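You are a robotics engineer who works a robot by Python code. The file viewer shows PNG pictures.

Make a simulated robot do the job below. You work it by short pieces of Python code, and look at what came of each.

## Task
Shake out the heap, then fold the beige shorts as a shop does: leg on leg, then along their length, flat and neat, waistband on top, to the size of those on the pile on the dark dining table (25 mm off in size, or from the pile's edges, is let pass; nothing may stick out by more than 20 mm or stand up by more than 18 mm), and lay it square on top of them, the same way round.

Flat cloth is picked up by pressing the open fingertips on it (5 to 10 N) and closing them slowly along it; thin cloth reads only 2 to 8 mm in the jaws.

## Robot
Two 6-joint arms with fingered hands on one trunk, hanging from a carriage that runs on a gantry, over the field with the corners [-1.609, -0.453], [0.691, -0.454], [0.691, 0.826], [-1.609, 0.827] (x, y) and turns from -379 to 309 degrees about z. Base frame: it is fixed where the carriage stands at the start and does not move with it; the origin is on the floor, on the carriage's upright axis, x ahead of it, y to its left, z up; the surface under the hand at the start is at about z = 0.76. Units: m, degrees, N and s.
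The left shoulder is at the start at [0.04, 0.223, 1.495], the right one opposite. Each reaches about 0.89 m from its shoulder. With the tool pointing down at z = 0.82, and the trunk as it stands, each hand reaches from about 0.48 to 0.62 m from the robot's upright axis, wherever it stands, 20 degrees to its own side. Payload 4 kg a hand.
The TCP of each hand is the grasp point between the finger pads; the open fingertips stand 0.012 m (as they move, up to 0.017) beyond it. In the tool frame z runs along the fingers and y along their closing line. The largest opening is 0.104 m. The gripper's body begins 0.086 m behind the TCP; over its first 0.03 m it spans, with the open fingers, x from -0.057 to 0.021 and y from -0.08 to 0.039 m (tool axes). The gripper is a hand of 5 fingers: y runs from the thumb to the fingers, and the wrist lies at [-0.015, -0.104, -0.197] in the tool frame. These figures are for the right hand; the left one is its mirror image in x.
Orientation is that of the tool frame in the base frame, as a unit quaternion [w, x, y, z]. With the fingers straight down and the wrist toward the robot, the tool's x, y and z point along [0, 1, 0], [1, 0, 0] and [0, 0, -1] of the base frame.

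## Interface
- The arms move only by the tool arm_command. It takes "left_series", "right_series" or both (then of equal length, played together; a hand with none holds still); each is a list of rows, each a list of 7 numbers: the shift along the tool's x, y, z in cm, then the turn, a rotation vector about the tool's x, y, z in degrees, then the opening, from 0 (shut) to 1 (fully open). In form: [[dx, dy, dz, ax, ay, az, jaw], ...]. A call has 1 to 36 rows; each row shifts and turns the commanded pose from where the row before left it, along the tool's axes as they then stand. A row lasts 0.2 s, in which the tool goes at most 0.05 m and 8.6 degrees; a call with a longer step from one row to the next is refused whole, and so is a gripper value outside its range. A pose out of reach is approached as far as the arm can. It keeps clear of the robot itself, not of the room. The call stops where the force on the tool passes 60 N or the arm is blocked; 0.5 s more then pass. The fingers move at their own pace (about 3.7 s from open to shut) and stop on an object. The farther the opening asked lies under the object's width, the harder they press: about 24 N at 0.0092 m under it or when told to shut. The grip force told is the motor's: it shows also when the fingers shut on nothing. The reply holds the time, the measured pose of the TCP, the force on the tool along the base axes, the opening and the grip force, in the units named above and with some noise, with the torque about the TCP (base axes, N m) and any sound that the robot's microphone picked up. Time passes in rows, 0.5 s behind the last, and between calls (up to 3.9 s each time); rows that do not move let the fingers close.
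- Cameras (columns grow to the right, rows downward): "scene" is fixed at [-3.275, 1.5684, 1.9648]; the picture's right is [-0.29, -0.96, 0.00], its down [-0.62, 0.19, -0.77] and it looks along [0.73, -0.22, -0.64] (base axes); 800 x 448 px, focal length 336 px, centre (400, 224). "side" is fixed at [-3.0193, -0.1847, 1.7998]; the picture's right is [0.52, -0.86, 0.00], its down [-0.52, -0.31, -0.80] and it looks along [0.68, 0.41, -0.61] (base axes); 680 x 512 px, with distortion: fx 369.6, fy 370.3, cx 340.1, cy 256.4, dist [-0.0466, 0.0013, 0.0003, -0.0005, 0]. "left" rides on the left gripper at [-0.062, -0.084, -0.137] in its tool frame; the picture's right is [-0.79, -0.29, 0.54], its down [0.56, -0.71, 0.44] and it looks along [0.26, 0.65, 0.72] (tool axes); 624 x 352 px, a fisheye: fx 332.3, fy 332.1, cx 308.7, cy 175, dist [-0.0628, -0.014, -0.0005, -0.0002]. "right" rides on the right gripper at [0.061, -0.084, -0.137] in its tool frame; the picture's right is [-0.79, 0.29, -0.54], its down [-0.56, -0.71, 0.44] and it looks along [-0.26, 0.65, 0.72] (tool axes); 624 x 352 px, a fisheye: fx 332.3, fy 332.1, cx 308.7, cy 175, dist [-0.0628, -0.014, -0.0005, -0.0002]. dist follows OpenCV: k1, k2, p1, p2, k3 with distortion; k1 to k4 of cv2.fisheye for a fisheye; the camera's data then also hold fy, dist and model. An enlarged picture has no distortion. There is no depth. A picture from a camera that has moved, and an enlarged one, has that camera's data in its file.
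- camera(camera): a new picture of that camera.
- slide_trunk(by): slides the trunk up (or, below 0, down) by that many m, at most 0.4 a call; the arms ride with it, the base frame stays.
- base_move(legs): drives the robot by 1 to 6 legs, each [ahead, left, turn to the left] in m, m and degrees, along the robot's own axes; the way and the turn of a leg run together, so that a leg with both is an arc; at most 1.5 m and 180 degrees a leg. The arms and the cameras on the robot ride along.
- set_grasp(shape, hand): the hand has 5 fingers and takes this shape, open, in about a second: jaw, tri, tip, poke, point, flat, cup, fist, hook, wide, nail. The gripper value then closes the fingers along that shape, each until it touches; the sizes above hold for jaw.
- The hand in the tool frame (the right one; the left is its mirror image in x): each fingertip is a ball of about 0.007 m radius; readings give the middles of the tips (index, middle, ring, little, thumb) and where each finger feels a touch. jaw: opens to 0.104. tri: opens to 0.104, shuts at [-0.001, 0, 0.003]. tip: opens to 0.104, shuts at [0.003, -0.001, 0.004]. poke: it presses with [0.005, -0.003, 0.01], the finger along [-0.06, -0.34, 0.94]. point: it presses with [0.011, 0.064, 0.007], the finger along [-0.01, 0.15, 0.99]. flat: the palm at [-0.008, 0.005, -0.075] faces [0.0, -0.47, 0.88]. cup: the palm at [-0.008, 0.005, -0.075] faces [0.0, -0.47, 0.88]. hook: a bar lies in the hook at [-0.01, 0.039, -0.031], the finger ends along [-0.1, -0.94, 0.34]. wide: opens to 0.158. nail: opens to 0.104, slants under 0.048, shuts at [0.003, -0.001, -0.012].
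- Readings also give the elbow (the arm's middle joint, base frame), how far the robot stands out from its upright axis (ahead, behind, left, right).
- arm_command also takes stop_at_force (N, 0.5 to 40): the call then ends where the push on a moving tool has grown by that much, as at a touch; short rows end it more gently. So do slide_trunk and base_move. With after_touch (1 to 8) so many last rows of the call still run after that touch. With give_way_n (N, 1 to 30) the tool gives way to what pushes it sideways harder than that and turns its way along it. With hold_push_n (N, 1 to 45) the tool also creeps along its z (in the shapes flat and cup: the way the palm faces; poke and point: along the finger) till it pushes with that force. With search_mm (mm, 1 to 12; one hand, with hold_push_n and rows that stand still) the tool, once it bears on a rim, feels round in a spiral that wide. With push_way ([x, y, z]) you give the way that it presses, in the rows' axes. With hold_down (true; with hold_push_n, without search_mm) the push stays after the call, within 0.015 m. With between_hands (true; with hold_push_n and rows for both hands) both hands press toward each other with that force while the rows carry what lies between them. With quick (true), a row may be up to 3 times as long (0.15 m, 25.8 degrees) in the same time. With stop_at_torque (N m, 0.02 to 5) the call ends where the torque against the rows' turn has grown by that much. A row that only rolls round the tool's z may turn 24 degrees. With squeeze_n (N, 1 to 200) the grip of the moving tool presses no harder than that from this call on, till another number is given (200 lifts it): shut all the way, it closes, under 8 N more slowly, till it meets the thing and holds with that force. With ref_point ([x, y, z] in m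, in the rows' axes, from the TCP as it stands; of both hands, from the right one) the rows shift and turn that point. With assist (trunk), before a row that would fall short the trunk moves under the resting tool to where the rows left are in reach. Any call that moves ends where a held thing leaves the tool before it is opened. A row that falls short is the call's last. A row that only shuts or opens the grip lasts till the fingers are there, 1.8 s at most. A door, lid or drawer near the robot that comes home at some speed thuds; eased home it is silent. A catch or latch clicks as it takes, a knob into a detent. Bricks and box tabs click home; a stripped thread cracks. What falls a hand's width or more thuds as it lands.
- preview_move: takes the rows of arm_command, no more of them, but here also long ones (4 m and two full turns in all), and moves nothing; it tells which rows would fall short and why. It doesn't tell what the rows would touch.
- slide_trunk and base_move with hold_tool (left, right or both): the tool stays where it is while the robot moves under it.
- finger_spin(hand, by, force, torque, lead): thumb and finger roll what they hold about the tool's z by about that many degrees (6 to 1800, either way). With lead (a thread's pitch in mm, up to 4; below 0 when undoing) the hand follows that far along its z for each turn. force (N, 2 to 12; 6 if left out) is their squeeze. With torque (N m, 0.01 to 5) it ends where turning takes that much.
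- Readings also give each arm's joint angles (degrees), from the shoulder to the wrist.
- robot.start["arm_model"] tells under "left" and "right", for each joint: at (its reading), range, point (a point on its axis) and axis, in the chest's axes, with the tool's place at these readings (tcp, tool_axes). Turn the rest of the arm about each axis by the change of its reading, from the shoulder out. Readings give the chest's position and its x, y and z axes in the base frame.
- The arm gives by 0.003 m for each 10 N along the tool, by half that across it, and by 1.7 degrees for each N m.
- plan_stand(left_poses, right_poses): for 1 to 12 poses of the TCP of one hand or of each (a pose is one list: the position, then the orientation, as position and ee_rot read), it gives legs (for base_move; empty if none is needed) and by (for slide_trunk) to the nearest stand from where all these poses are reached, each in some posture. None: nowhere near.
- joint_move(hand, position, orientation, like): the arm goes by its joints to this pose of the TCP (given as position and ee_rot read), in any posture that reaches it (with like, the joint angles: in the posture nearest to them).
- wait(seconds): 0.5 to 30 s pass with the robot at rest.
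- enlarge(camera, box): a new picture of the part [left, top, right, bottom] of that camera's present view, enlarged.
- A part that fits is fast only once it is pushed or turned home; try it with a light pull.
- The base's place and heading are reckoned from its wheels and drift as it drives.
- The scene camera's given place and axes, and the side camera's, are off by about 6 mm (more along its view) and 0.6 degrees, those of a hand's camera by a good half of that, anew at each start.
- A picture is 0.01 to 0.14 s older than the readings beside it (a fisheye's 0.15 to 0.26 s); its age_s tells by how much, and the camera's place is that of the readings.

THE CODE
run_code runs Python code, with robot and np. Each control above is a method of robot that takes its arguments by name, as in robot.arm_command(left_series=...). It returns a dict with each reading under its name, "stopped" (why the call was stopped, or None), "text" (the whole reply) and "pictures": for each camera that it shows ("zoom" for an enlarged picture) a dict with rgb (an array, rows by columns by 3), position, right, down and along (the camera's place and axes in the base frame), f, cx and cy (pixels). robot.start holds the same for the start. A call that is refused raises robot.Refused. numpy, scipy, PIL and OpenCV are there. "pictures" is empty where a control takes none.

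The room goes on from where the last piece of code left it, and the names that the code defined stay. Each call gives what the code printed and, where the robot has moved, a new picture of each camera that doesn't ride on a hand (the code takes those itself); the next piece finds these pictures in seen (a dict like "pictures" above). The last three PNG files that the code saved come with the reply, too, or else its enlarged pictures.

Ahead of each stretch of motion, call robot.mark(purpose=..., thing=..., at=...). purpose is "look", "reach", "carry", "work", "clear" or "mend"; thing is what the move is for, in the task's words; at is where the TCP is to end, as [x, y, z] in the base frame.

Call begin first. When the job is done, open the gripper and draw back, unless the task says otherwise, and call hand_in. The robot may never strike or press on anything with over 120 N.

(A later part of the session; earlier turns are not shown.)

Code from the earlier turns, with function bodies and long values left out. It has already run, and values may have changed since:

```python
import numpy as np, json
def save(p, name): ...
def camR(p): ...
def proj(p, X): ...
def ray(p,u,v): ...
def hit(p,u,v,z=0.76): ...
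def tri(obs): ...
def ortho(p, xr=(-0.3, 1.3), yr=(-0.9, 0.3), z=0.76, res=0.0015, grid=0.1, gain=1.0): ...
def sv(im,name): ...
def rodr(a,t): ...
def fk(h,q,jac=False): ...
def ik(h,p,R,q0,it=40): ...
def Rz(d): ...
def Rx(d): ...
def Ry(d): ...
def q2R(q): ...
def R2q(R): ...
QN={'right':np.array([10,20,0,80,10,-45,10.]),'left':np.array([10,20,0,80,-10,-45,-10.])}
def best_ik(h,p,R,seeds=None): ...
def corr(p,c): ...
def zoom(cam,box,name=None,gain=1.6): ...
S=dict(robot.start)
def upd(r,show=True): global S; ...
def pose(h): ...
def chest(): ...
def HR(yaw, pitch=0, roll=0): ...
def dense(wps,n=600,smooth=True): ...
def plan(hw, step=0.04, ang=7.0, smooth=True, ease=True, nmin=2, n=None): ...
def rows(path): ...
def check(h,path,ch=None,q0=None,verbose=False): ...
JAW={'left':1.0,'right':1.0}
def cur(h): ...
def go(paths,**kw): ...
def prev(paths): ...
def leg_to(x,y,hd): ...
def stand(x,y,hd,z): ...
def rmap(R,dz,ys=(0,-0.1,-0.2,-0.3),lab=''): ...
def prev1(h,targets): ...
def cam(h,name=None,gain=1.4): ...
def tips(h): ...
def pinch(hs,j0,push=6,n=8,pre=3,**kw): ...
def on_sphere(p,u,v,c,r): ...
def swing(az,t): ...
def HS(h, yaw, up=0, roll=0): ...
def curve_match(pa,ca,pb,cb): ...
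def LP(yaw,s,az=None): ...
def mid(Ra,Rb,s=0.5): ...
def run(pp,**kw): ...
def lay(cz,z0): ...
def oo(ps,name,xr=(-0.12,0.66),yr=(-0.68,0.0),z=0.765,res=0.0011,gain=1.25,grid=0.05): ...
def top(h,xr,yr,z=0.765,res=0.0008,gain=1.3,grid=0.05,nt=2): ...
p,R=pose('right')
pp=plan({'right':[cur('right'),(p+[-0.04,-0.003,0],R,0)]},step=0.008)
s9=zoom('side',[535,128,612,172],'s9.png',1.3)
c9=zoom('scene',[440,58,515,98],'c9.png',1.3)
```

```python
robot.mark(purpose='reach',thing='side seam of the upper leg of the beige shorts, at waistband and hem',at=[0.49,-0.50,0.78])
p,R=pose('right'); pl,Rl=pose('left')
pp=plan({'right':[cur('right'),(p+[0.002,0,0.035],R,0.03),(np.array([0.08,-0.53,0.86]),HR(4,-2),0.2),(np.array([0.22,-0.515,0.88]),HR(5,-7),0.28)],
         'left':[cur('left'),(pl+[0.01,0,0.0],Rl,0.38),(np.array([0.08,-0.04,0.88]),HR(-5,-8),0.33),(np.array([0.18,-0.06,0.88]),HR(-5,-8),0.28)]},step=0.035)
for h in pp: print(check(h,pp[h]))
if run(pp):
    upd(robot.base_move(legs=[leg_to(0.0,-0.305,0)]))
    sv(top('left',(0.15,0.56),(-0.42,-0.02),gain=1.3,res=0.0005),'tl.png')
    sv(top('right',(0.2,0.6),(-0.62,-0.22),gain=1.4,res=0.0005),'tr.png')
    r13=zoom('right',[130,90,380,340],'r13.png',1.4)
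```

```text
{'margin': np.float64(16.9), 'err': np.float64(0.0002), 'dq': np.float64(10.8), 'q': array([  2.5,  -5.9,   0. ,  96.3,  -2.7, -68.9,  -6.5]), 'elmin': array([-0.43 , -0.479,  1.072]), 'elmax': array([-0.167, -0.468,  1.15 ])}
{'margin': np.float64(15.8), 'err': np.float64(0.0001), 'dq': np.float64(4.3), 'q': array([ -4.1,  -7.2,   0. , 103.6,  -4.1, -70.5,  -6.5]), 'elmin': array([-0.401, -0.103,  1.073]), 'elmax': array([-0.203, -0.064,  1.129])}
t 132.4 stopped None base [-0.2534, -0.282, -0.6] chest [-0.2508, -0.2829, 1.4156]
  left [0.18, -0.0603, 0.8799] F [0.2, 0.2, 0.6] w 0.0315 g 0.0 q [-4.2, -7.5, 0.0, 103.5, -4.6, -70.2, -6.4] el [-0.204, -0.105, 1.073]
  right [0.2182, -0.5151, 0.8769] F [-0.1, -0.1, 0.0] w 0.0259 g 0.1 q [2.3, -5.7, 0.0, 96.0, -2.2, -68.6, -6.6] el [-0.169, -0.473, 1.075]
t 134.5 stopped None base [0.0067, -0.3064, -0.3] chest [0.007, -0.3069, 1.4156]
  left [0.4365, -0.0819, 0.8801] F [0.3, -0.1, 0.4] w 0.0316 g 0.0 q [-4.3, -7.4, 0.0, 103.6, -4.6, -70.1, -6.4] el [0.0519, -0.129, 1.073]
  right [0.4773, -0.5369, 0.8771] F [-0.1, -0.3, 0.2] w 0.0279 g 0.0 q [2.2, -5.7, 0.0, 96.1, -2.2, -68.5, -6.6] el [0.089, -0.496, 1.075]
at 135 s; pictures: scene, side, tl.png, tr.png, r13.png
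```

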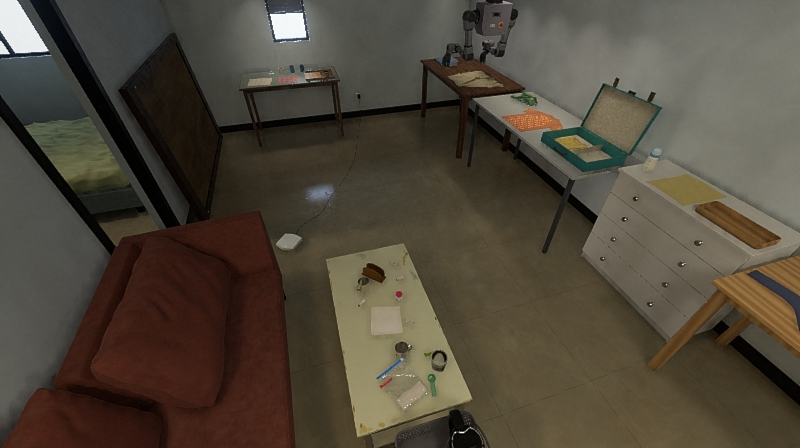

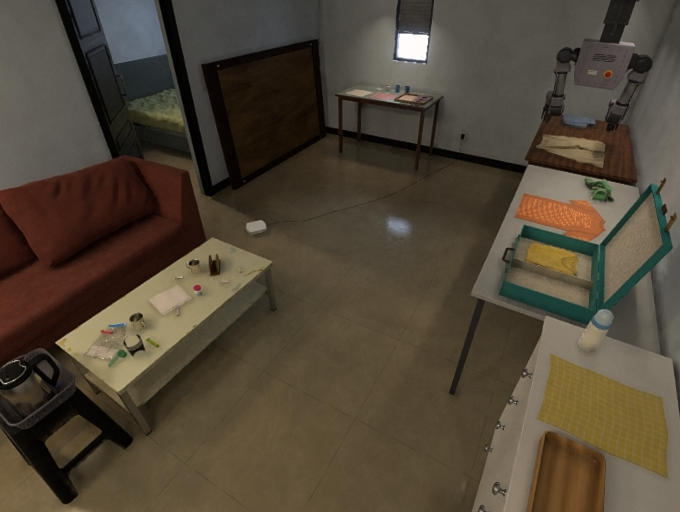

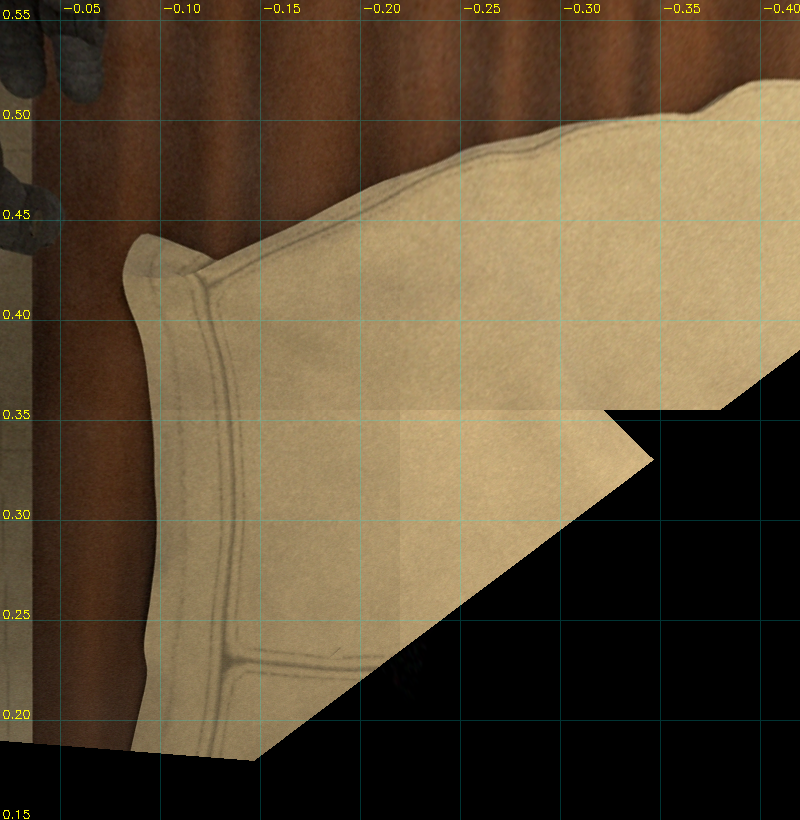

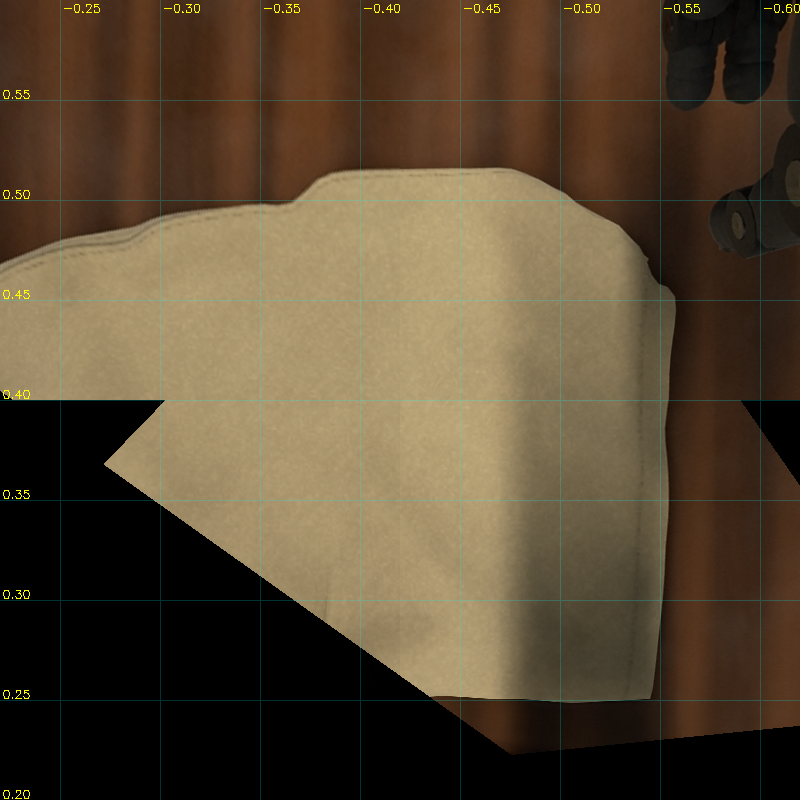

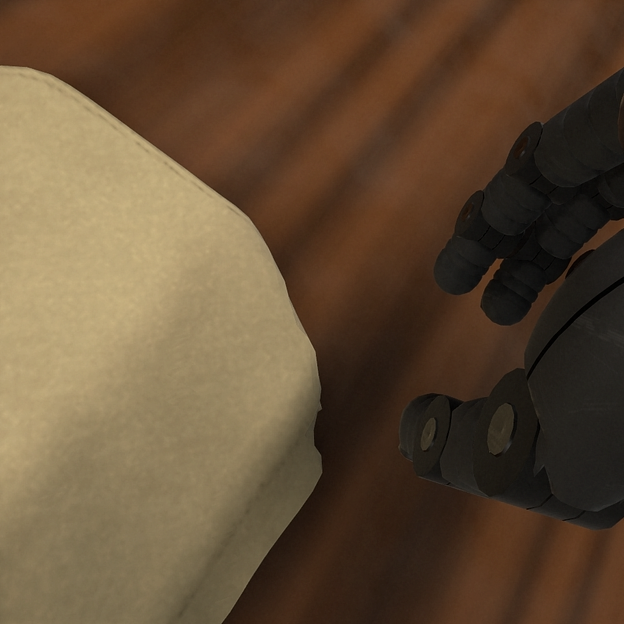

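```python
GL=np.array([0.431,-0.104,0.779]); GR=np.array([0.504,-0.459,0.779]); RLg=HR(-3,-8); RRg=HR(3,-8)
pp=plan({'left':[cur('left'),(GL+[0.002,0,0.04],RLg,0.28),(GL,RLg,0.28)],'right':[cur('right'),(GR+[0.002,0,0.04],RRg,0.28),(GR,RRg,0.28)]},step=0.02)
for h in pp: print(check(h,pp[h]))
if run(pp):
    l13=zoom('left',[230,130,450,350],'l13.png',1.5)
    r13=zoom('right',[170,130,390,350],'r13.png',1.5)
```

```text
{'margin': np.float64(12.9), 'err': np.float64(0.0002), 'dq': np.float64(3.8), 'q': array([ -3.7,  -8.7,   0. ,  83.4,  -7.8, -50.8,  -2.3]), 'elmin': array([ 0.05 , -0.144,  1.073]), 'elmax': array([ 0.056, -0.129,  1.075])}
{'margin': np.float64(8.1), 'err': np.float64(0.0001), 'dq': np.float64(4.5), 'q': array([  9.6, -13.4,   0. ,  65.8, -15.2, -47. ,   3.2]), 'elmin': array([ 0.09 , -0.496,  1.075]), 'elmax': array([ 0.132, -0.442,  1.091])}
NOT RUN: right hand would fall short: row 4, 5, 6, 7 (row 4: the arm would meet the robot's body; short by 0.011 m and 0.0 degrees; the last pose is in reach with the trunk moved by 0.1 m; with assist the robot looks for a place from which the rows are in reach)
left fingertips at the last pose, as now bent (base frame): [[0.452, -0.112, 0.772], [0.452, -0.095, 0.772], [0.454, -0.077, 0.776], [0.458, -0.057, 0.788], [0.408, -0.103, 0.78]]
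right fingertips at the last pose, as now bent (base frame): [[0.525, -0.451, 0.772], [0.526, -0.468, 0.772], [0.527, -0.486, 0.776], [0.53, -0.506, 0.788], [0.482, -0.46, 0.779]]
at 135 s; pictures: scene, side
```

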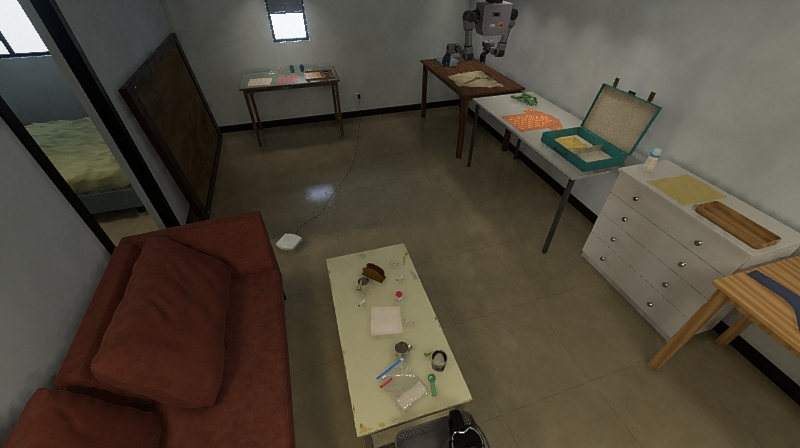

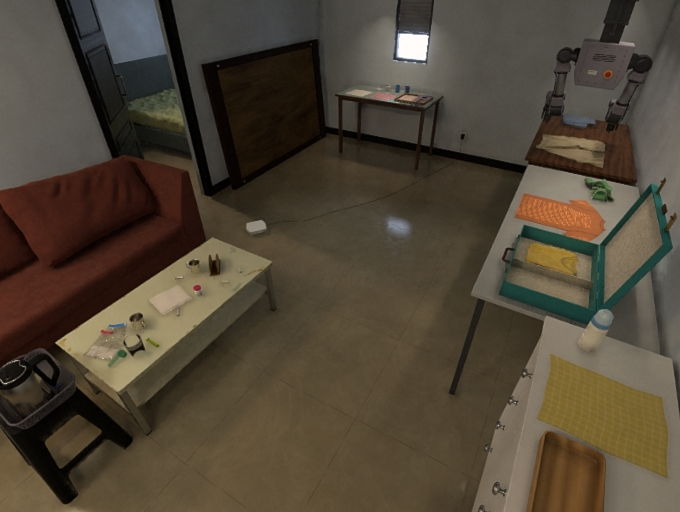

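```python
RRg=HR(17,-8); GR=np.array([0.505,-0.459,0.779])
pp=plan({'left':[cur('left'),(GL+[0.002,0,0.04],RLg,0.28),(GL,RLg,0.28)],'right':[cur('right'),(GR+[0.002,-0.004,0.04],RRg,0.28),(GR,RRg,0.28)]},step=0.02)
for h in pp: print(check(h,pp[h]))
if run(pp):
    l13=zoom('left',[230,130,450,350],'l13.png',1.5)
    r13=zoom('right',[170,130,390,350],'r13.png',1.5)
```

```text
{'margin': np.float64(12.9), 'err': np.float64(0.0002), 'dq': np.float64(3.6), 'q': array([ -3.7,  -8.7,   0. ,  83.4,  -7.8, -50.8,  -2.3]), 'elmin': array([ 0.05 , -0.144,  1.073]), 'elmax': array([ 0.056, -0.129,  1.075])}
{'margin': np.float64(10.7), 'err': np.float64(0.0001), 'dq': np.float64(4.1), 'q': array([ 10.7, -11.5,   0. ,  67. ,  -3.5, -50. , -16.2]), 'elmin': array([ 0.09 , -0.496,  1.075]), 'elmax': array([ 0.139, -0.457,  1.09 ])}
NOT RUN: right hand would fall short: row 5, 6 (row 5: the arm would meet the robot's body; short by 0.007 m and 1.0 degrees; another posture of the arm reaches the last pose; with assist the robot looks for a place from which the rows are in reach)
left fingertips at the last pose, as now bent (base frame): [[0.452, -0.112, 0.772], [0.453, -0.095, 0.772], [0.454, -0.077, 0.776], [0.458, -0.057, 0.788], [0.408, -0.103, 0.78]]
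right fingertips at the last pose, as now bent (base frame): [[0.523, -0.446, 0.772], [0.528, -0.462, 0.772], [0.534, -0.479, 0.776], [0.541, -0.498, 0.788], [0.483, -0.465, 0.779]]
at 135 s; pictures: scene, side
```

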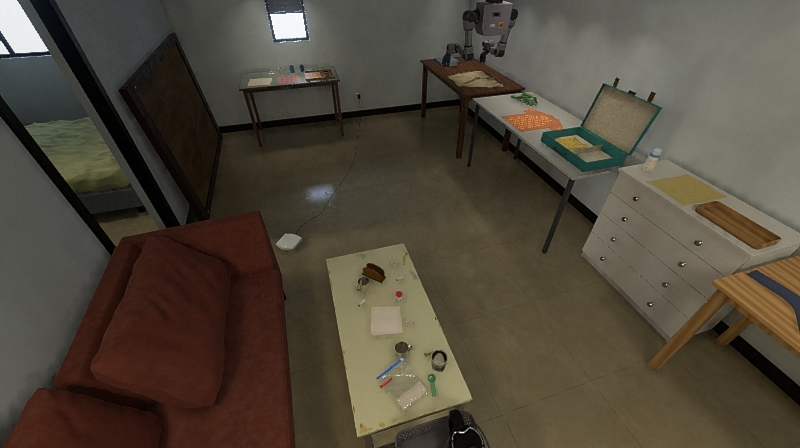

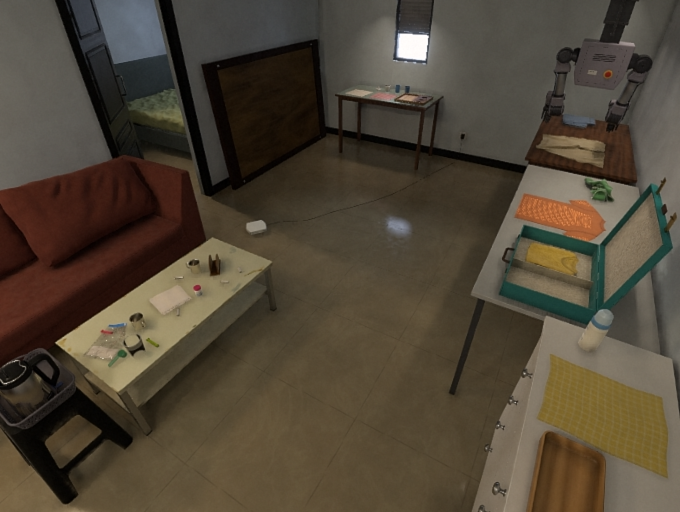

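```python
def j2(h,p,R,ch):
    cc,Rc=ch; q,e,mg=ik(h,Rc.T@(np.array(p)-cc),Rc.T@R,QN[h],it=60)
    return (np.round(q[[0,1,3,4,5,6]]).astype(int).tolist() if e<1e-3 else None)
for by in (-0.307,-0.285):
    print('base y',by)
    for yaw in (15,25,32):
        ch=stand(0.007,by,-0.3,1.4156)
        print(' grasp',yaw,j2('left',GL,HR(-yaw,-8),ch),j2('right',GR,HR(yaw,-8),ch))
    for yaw,pt in ((25,10),(30,20),(35,30)):
        ch=stand(0.007,by,-0.3,1.5156)
        print(' top',yaw,pt,j2('left',[0.40,-0.10,0.885],HR(-yaw,pt),ch),j2('right',[0.40,-0.455,1.01],HR(yaw,pt),ch))
        ch=stand(-0.24,by,-0.3,1.5156)
        print(' end',yaw,pt,j2('left',[0.085,-0.10,0.79],HR(-yaw,pt),ch),j2('right',[-0.035,-0.455,0.785],HR(yaw,pt),ch))
```

```text
base y -0.307
 grasp 15 [-3, -7, 85, 2, -54, -17] [11, -12, 67, -5, -49, -14]
 grasp 25 [-2, -5, 85, 9, -57, -29] [12, -10, 67, 2, -52, -27]
 grasp 32 [-1, -4, 85, 14, -59, -37] [13, -9, 67, 7, -55, -35]
 top 25 10 [-15, 0, 95, 29, -39, -41] [-17, -16, 118, 12, -61, -38]
 end 25 10 [-17, 2, 79, 49, -25, -62] [-32, -5, 87, 55, -21, -76]
 top 30 20 [-17, 6, 94, 55, -33, -60] [-21, -8, 119, 29, -52, -45]
 end 30 20 [-16, 9, 74, 89, -27, -97] [-30, 4, 80, 100, -26, -115]
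 top 35 30 [-16, 13, 87, 89, -33, -88] [-23, 1, 117, 51, -43, -56]
 end 35 30 [-11, 14, 58, 121, -41, -128] [-25, 9, 65, 127, -41, -140]
base y -0.285
 grasp 15 [-3, -10, 84, -1, -53, -17] [10, -9, 68, -2, -50, -15]
 grasp 25 [-2, -8, 84, 6, -56, -29] [12, -8, 68, 5, -53, -28]
 grasp 32 [-1, -7, 84, 10, -59, -37] [13, -7, 67, 10, -56, -36]
 top 25 10 [-15, -3, 95, 26, -39, -41] [-17, -10, 119, 15, -61, -35]
 end 25 10 [-17, -1, 79, 45, -25, -61] [-32, -2, 87, 58, -21, -76]
 top 30 20 [-17, 3, 94, 51, -34, -60] [-21, -3, 119, 32, -51, -42]
 end 30 20 [-16, 6, 75, 85, -27, -95] [-30, 7, 80, 103, -26, -115]
 top 35 30 [-16, 10, 88, 84, -33, -87] [-23, 6, 116, 55, -41, -55]
 end 35 30 [-11, 11, 60, 118, -40, -127] [-25, 11, 64, 129, -43, -140]
at 135 s; pictures: none, as the robot has not moved
```

```python
RRg=HR(30,-7); GR=np.array([0.505,-0.458,0.779]); RLg=HR(-8,-8)
pp=plan({'left':[cur('left'),(GL+[0.002,0,0.04],RLg,0.28),(GL,RLg,0.28)],'right':[cur('right'),(GR+[0.002,-0.006,0.04],RRg,0.33),(GR,RRg,0.33)]},step=0.02)
for h in pp: print(check(h,pp[h]))
if run(pp):
    l13=zoom('left',[230,130,450,350],'l13.png',1.5)
    r13=zoom('right',[170,130,390,350],'r13.png',1.5)
```

```text
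{'margin': np.float64(13.7), 'err': np.float64(0.0002), 'dq': np.float64(3.5), 'q': array([ -3.4,  -7.9,   0. ,  83.9,  -3.7, -51.9,  -8.7]), 'elmin': array([ 0.051, -0.14 ,  1.073]), 'elmax': array([ 0.058, -0.129,  1.075])}
{'margin': np.float64(12.9), 'err': np.float64(0.0001), 'dq': np.float64(5.1), 'q': array([ 11.8,  -9.5,   0. ,  67.6,   6.7, -53.4, -33.2]), 'elmin': array([ 0.09 , -0.496,  1.075]), 'elmax': array([ 0.145, -0.47 ,  1.09 ])}
t 137.0 stopped None base [0.0085, -0.3075, -0.1] chest [0.0074, -0.3069, 1.4156]
  left [0.4318, -0.1037, 0.7794] F [0.1, 0.0, 0.5] w 0.0316 g 0.1 q [-3.3, -7.8, 0.0, 84.0, -3.5, -51.9, -8.6] el [0.058, -0.131, 1.073]
  right [0.5054, -0.4577, 0.7792] F [-0.2, -0.2, 0.3] w 0.0337 g 0.1 q [11.7, -9.5, 0.0, 67.7, 6.6, -53.3, -33.1] el [0.145, -0.473, 1.089]
at 137 s; pictures: scene, side, l13.png, r13.png
```

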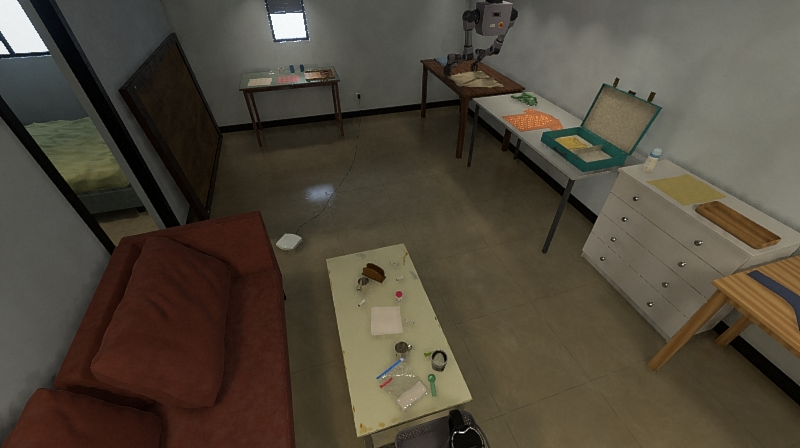

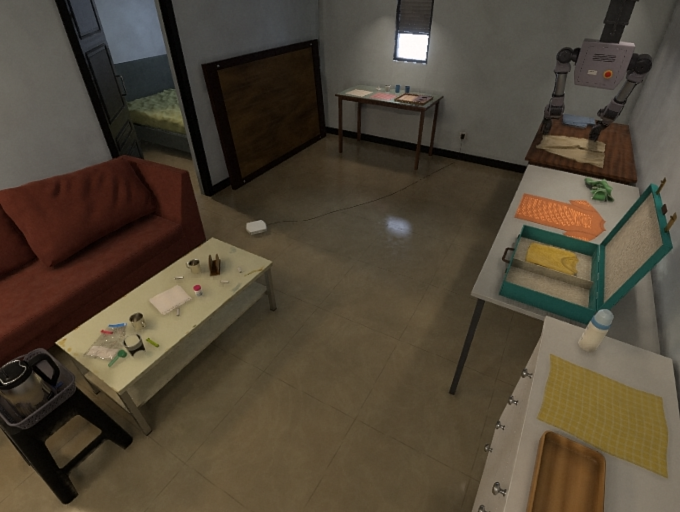

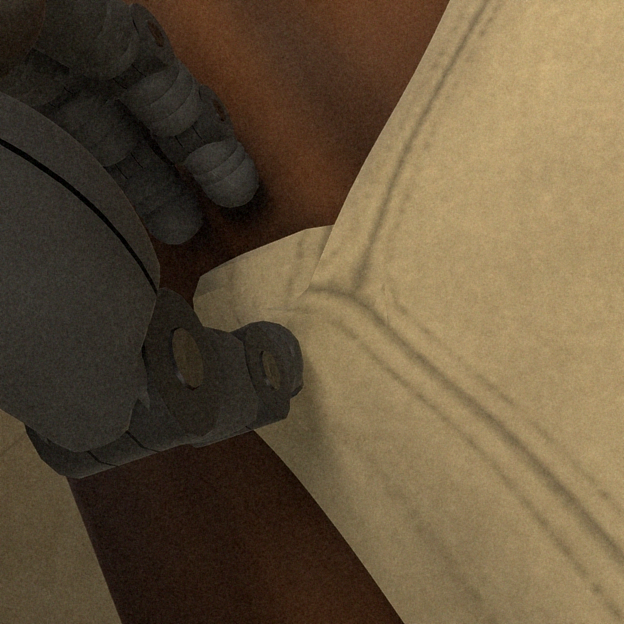

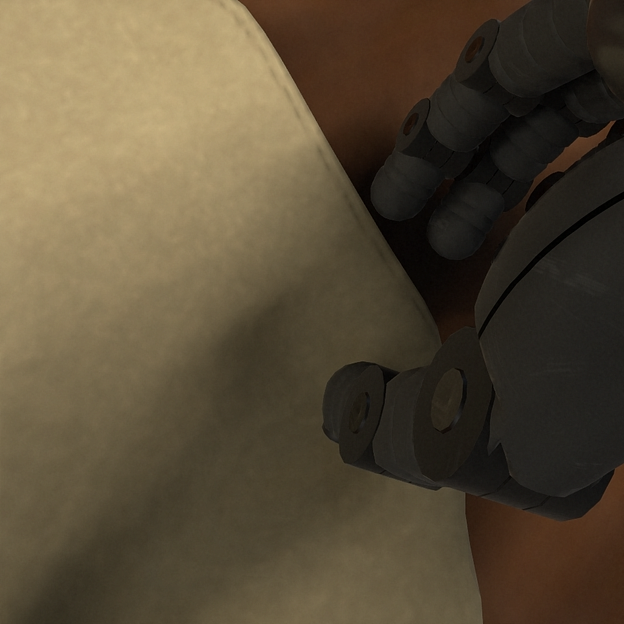

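```python
pl,Rl=pose('left'); pr,Rr=pose('right')
def press_close(sh,push=6,n=7,pre=3):
    # sh: {hand: world shift in the first row}
    a={}
    for h,d in sh.items():
        j0=JAW[h]; R=pose(h)[1]
        js=[j0]*pre+list(np.linspace(j0,0,n+1)[1:])+[0]*2
        a[h+'_series']=[[*(map(float,100*R.T@np.array(d)) if i==0 else (0,0,0)),0,0,0,float(j)] for i,j in enumerate(js)]
    r=upd(robot.arm_command(**a,hold_push_n=push))
    for h in sh: JAW[h]=0.0
    return r
r=press_close({'left':[-0.004,0,-0.003],'right':[0,0,-0.003]},pre=4)
l13=zoom('left',[230,130,450,350],'l13.png',1.5)
r13=zoom('right',[170,130,390,350],'r13.png',1.6)
print(S['left_fingertips'],S['right_fingertips'])
```

```text
t 142.1 stopped None base [0.0085, -0.3075, -0.1] chest [0.0079, -0.3068, 1.4156]
  left [0.4285, -0.1038, 0.7728] F [0.5, -0.1, 6.0] w 0.0057 g 24.6 q [-3.8, -7.7, 0.0, 83.1, -3.4, -50.4, -8.6] el [0.055, -0.13, 1.073]
  right [0.5072, -0.4574, 0.7721] F [-0.9, 0.5, 8.1] w 0.0059 g 23.3 q [12.2, -9.3, 0.0, 65.6, 7.3, -51.6, -33.5] el [0.148, -0.475, 1.09]
[[-0.0061, 0.0098, 0.0038], [0.0093, 0.011, 0.0035], [0.0257, 0.0045, 0.0005], [0.0442, 0.0059, -0.012], [-0.0006, -0.0049, 0.0012]] [[0.0062, 0.0072, 0.0025], [-0.0098, 0.009, 0.0033], [-0.0268, 0.0047, 0.0005], [-0.044, 0.0072, -0.0118], [0.0008, -0.0025, 0.0001]]
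at 142 s; pictures: scene, side, l13.png, r13.png
```

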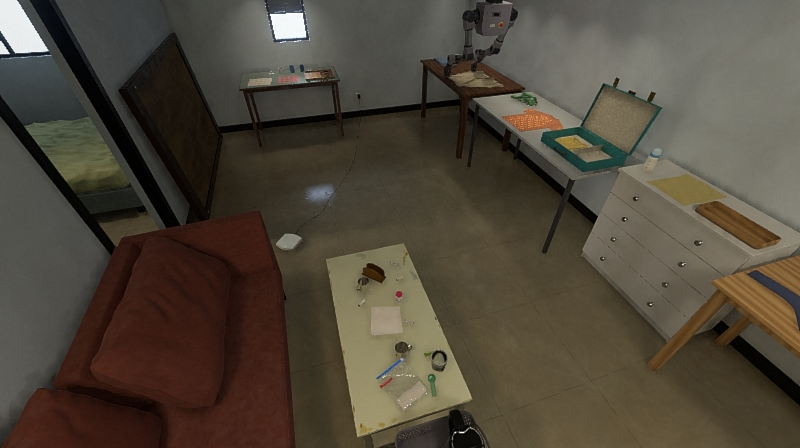

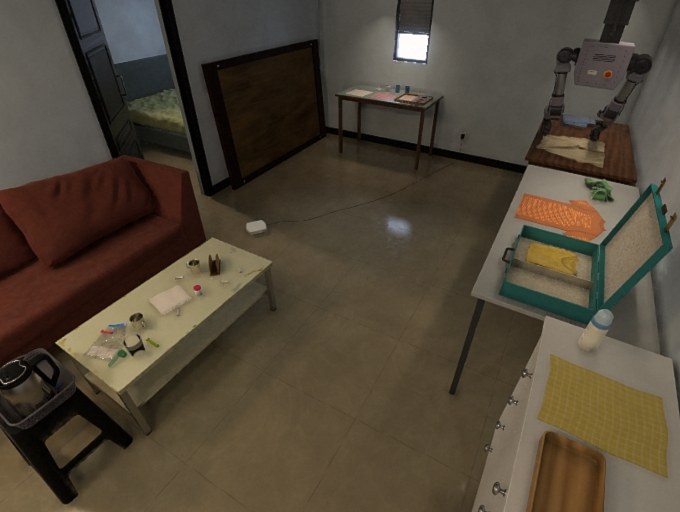

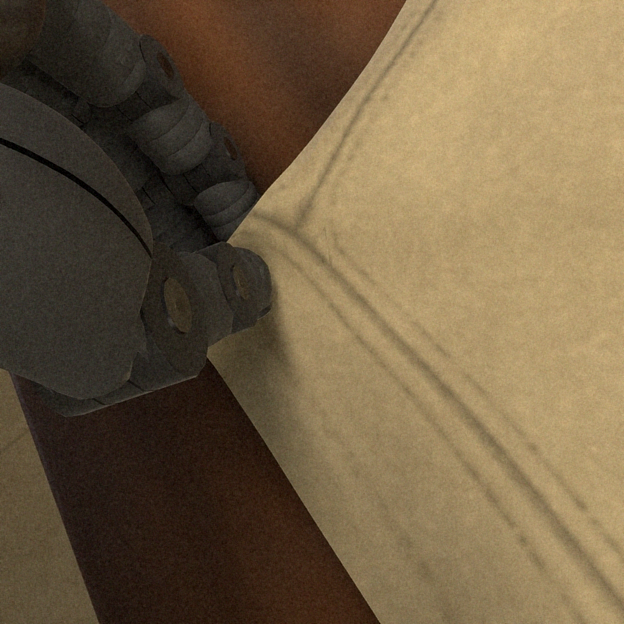

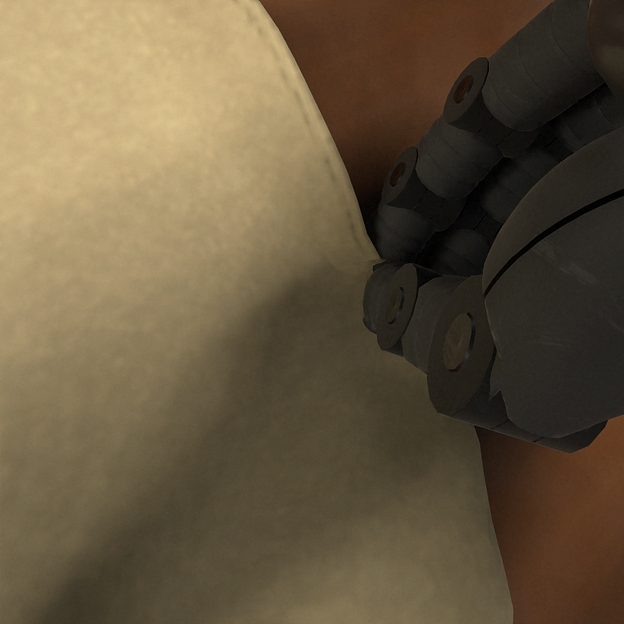

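```python
robot.mark(purpose='work',thing='fold the beige shorts leg on leg',at=[-0.035,-0.455,0.79])
upd(robot.slide_trunk(by=0.1))
s9=zoom('side',[535,118,620,172],'s9.png',1.3)
c9=zoom('scene',[440,52,515,96],'c9.png',1.3)
r13=cam('right','r13.png',1.4)
```

```text
t 143.8 stopped None base [0.0085, -0.3075, -0.1] chest [0.0071, -0.307, 1.5153]
  left [0.4259, -0.1038, 0.8697] F [-0.2, -0.5, -0.1] w 0.0032 g 23.7 q [-3.8, -7.7, 0.0, 82.7, -3.4, -50.2, -8.6] el [0.056, -0.13, 1.173]
  right [0.5041, -0.4582, 0.8681] F [-0.5, -0.2, -0.1] w 0.0015 g 23.7 q [12.2, -9.3, 0.0, 65.0, 7.1, -51.2, -33.5] el [0.1479, -0.475, 1.19]
at 144 s; pictures: scene, side, s9.png, c9.png, r13.png
```

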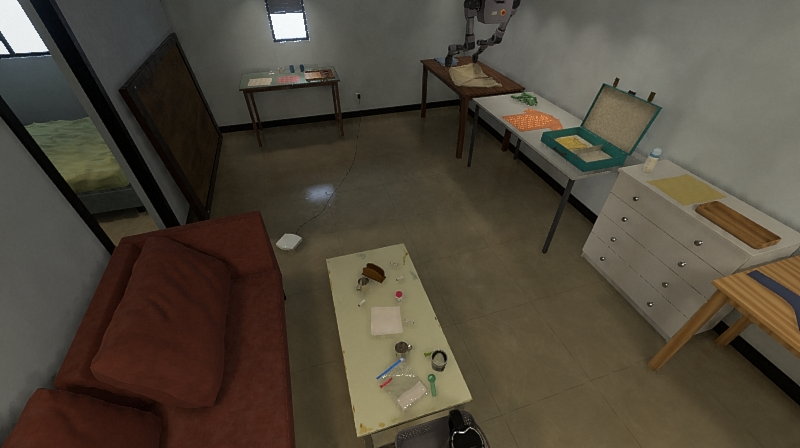

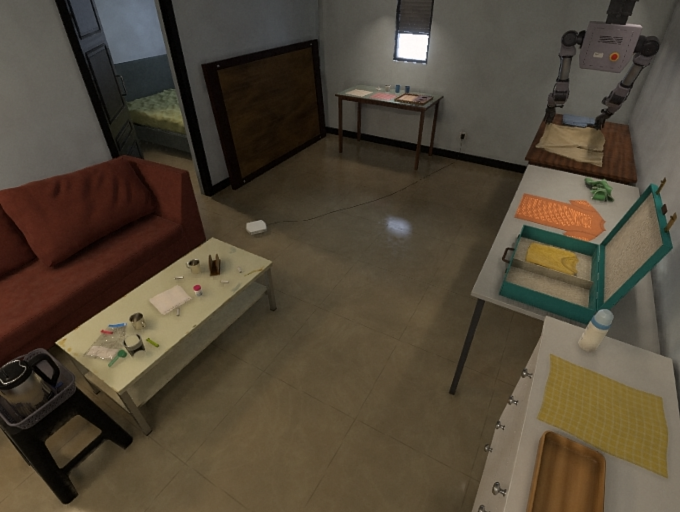

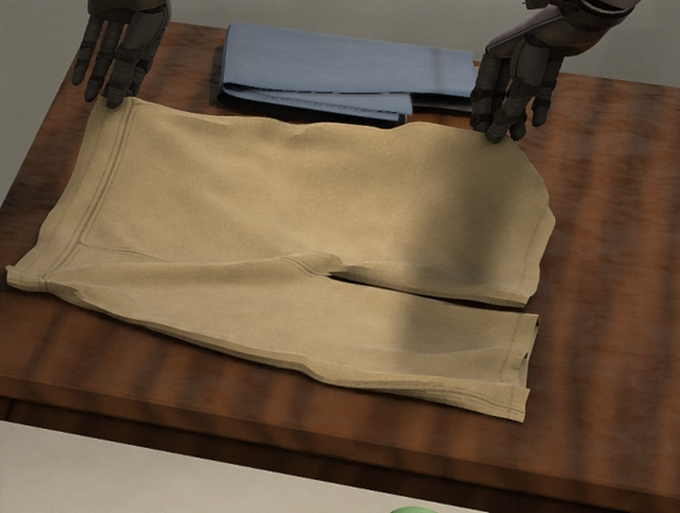

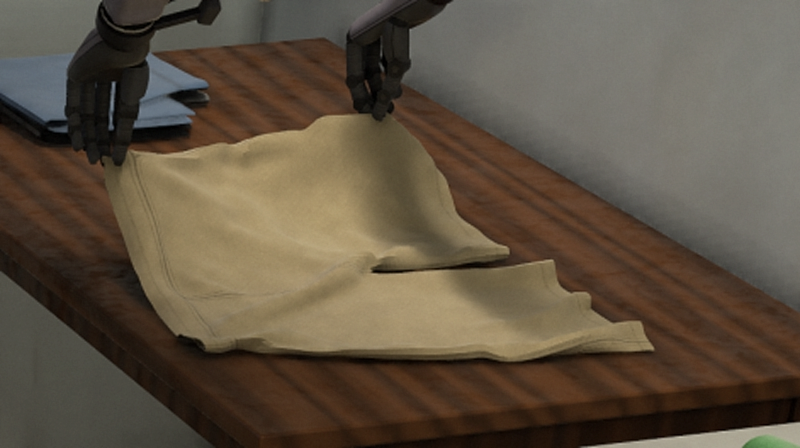

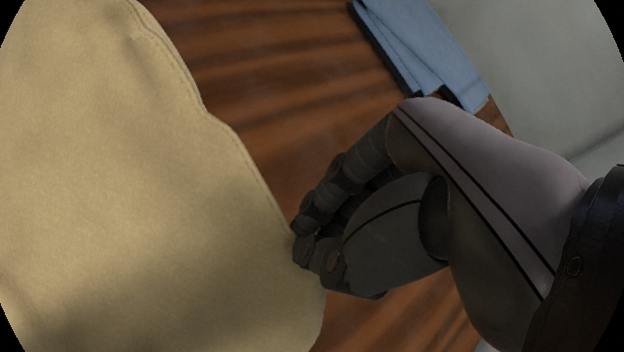

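```python
oo([c9,s9],'o1.png',xr=(-0.12,0.5))
print('waist corner',tri([(c9,205,350),(s9,7,285)]))
print('hem corner',tri([(c9,654,350),(s9,524,421)]))
print('crotch',tri([(c9,372,270),(s9,329,275)]))
print('ridge top',tri([(c9,376,254),(s9,322,254)]))
print('inner low',tri([(c9,554,260),(s9,539,314)]),'inner up',tri([(c9,509,254),(s9,526,306)]))
```

```text
waist corner (array([ 0.0873, -0.0702,  0.7683]), [0.0010652323689508355, 0.0010652323689511046])
hem corner (array([-0.0301, -0.5321,  0.7633]), [0.0005941720835757632, 0.0005941720835760341])
crotch (array([ 0.2706, -0.3519,  0.7712]), [0.0004957931388767648, 0.0004957931388767934])
ridge top (array([ 0.2395, -0.3371,  0.7994]), [0.0005211168232782601, 0.0005211168232784731])
inner low (array([ 0.1962, -0.532 ,  0.7889]), [0.0007551894029959429, 0.000755189402995651]) inner up (array([ 0.2862, -0.5285,  0.7678]), [0.0009983578125958474, 0.0009983578125958756])
at 144 s; pictures: o1.png
```

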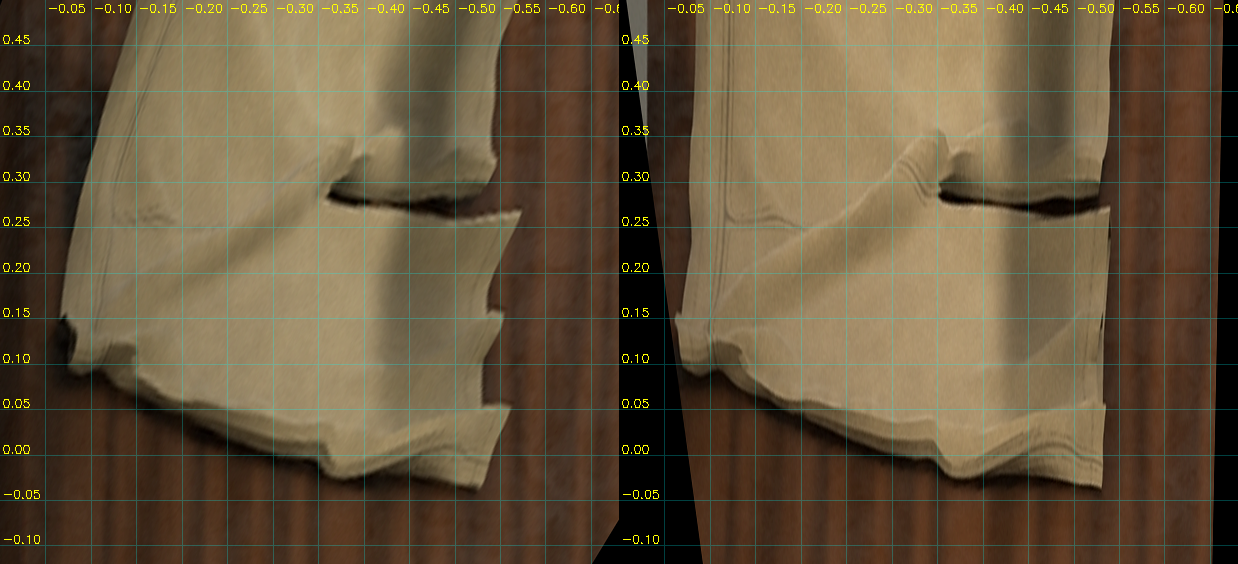

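```python
bx,by,bh=S['robot x, y, heading']; piv=np.array([0.11,-0.11,0])
nb=piv+Rz(7)@(np.array([bx,by,0])-piv)
upd(robot.base_move(legs=[leg_to(nb[0],nb[1],bh+7)]))
s9=zoom('side',[535,118,620,172],'s9.png',1.3)
c9=zoom('scene',[440,52,515,96],'c9.png',1.3)
oo([c9,s9],'o1.png',xr=(-0.12,0.5))
```

```text
t 145.4 stopped None base [0.0285, -0.3196, 6.8] chest [0.0312, -0.3183, 1.5153]
  left [0.4222, -0.0653, 0.8702] F [0.3, -0.1, 0.0] w 0.0032 g 23.9 q [-3.8, -7.7, 0.0, 82.8, -3.4, -50.2, -8.6] el [0.057, -0.137, 1.173]
  right [0.5433, -0.4078, 0.8686] F [-0.4, -0.1, -0.3] w 0.0016 g 24.0 q [12.2, -9.2, 0.0, 65.1, 7.2, -51.3, -33.5] el [0.192, -0.468, 1.19]
at 146 s; pictures: scene, side, s9.png, c9.png, o1.png
```

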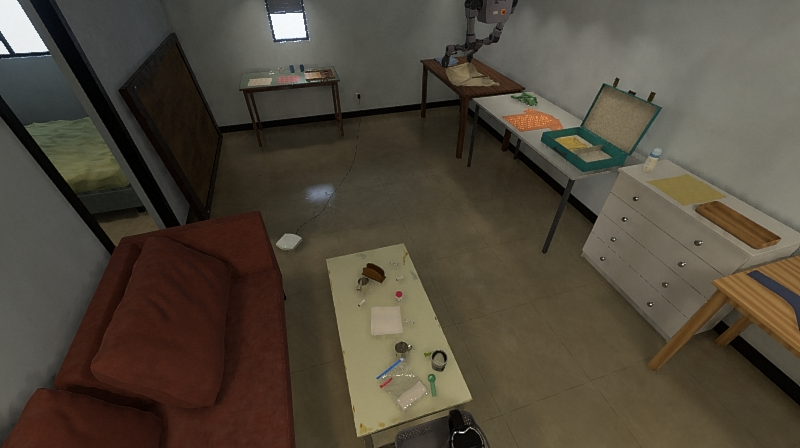

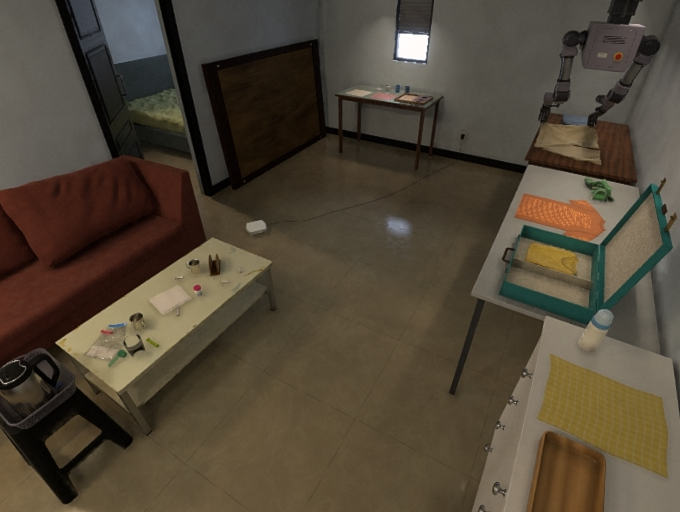

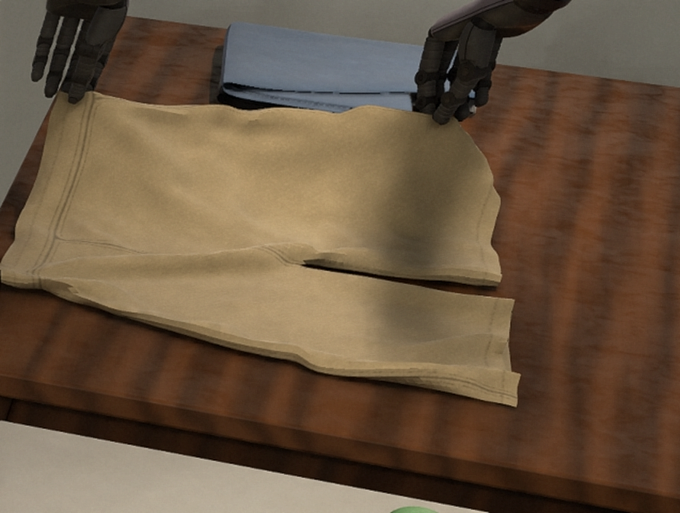

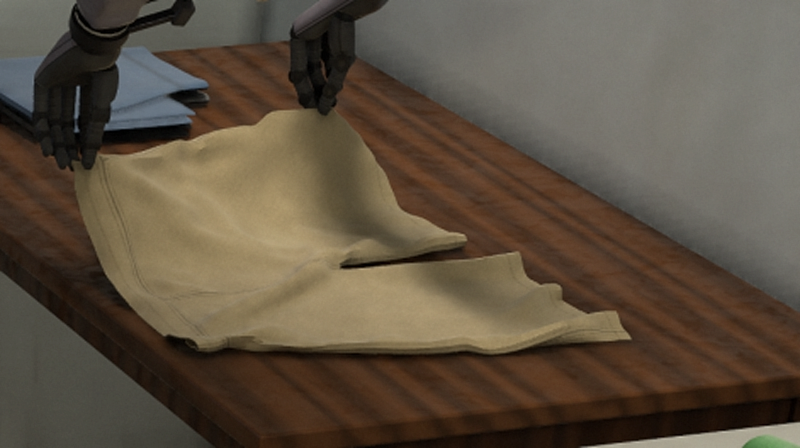

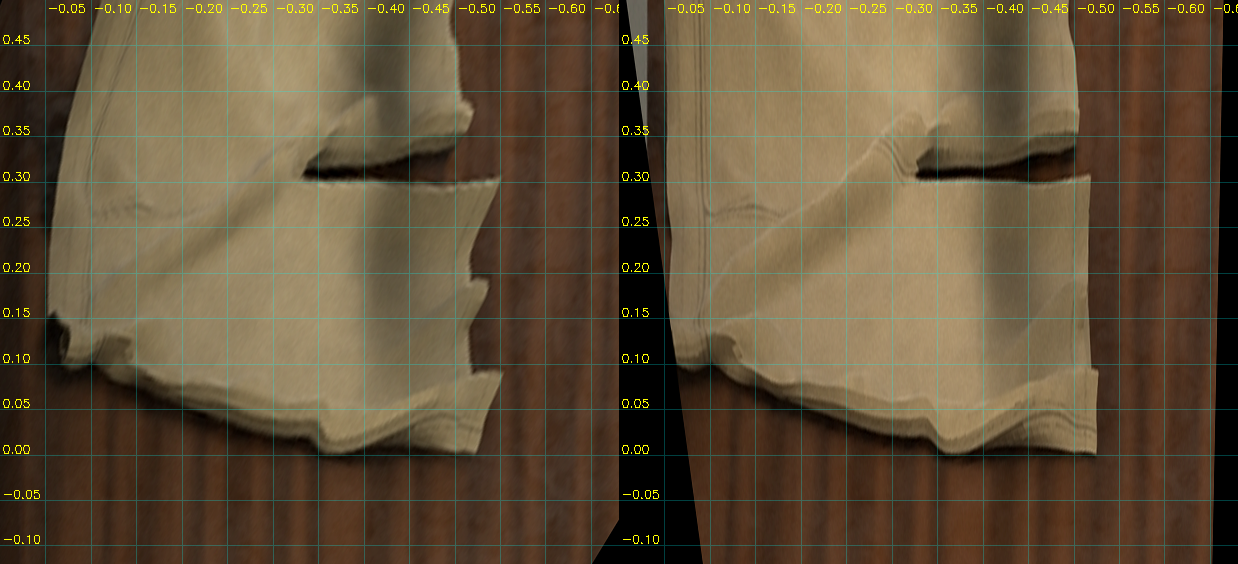

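```python
pp=plan({'left':[cur('left'),(np.array([0.388,-0.067,0.905]),HR(-12,5),0)],
         'right':[cur('right'),(np.array([0.49,-0.408,0.945]),HR(37,6),0),(np.array([0.418,-0.412,1.003]),HR(37,20),0)][::2]},step=0.022)
# bow the right hand's path along its arc
n=len(pp['right'])-1
pp['right']=[(p+np.sin(np.pi*i/n)*np.array([0.011,0,0.010]),R,j) for i,(p,R,j) in enumerate(pp['right'])]
for h in pp: print(check(h,pp[h]))
print(np.round([np.linalg.norm(a[0]-b[0]) for a,b in zip(pp['left'],pp['right'])],3))
if run(pp):
    bx,by,bh=S['robot x, y, heading']
    upd(robot.base_move(legs=[leg_to(bx-0.22*np.cos(np.radians(4)),by-0.22*np.sin(np.radians(4)),bh)]))
    s9=zoom('side',[530,100,630,172],'s9.png',1.3)
    c9=zoom('scene',[440,40,530,96],'c9.png',1.3)
    l13=cam('left','l13.png',1.4)
```

```text
{'margin': np.float64(15.3), 'err': np.float64(0.0001), 'dq': np.float64(2.3), 'q': array([-16.1,  -3.9,   0. ,  99.7,  14.7, -44.7, -28.1]), 'elmin': array([-0.019, -0.137,  1.173]), 'elmax': array([ 0.057, -0.123,  1.177])}
{'margin': np.float64(12.9), 'err': np.float64(0.0), 'dq': np.float64(7.7), 'q': array([-24.2,  -9.8,   0. , 119.7,  29.6, -50.5, -47.7]), 'elmin': array([-0.02 , -0.49 ,  1.175]), 'elmax': array([ 0.192, -0.468,  1.194])}
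[0.363 0.363 0.362 0.361 0.36  0.359 0.359 0.359 0.359 0.36  0.36  0.36 ]
t 148.4 stopped None base [0.0287, -0.3197, 6.9] chest [0.0313, -0.3183, 1.5153]
  left [0.3883, -0.0668, 0.9055] F [0.2, -0.2, -0.2] w 0.003 g 23.6 q [-16.1, -3.8, 0.0, 99.7, 14.9, -44.9, -28.0] el [-0.018, -0.123, 1.177]
  right [0.4185, -0.4115, 1.0033] F [0.3, -0.3, -0.4] w 0.0015 g 24.1 q [-24.2, -9.9, 0.0, 119.8, 29.4, -50.6, -47.8] el [-0.02, -0.489, 1.194]
t 154.2 stopped stopped in leg 1: the robot was blocked (the scanner: something stands in the base's way); the commanded pose is now the measured one base [-0.0801, -0.3227, 6.6] chest [-0.0817, -0.3261, 1.5153]
  left [0.2759, -0.0758, 0.9053] F [0.4, -0.2, 0.3] w 0.003 g 23.7 q [-16.1, -3.8, 0.0, 99.7, 14.9, -44.9, -28.0] el [-0.131, -0.13, 1.177]
  right [0.3052, -0.4208, 1.0028] F [0.3, -0.4, -0.3] w 0.0015 g 24.4 q [-24.2, -9.9, 0.0, 119.7, 29.5, -50.5, -47.8] el [-0.133, -0.497, 1.194]
at 154 s; pictures: scene, side, s9.png, c9.png, l13.png
```

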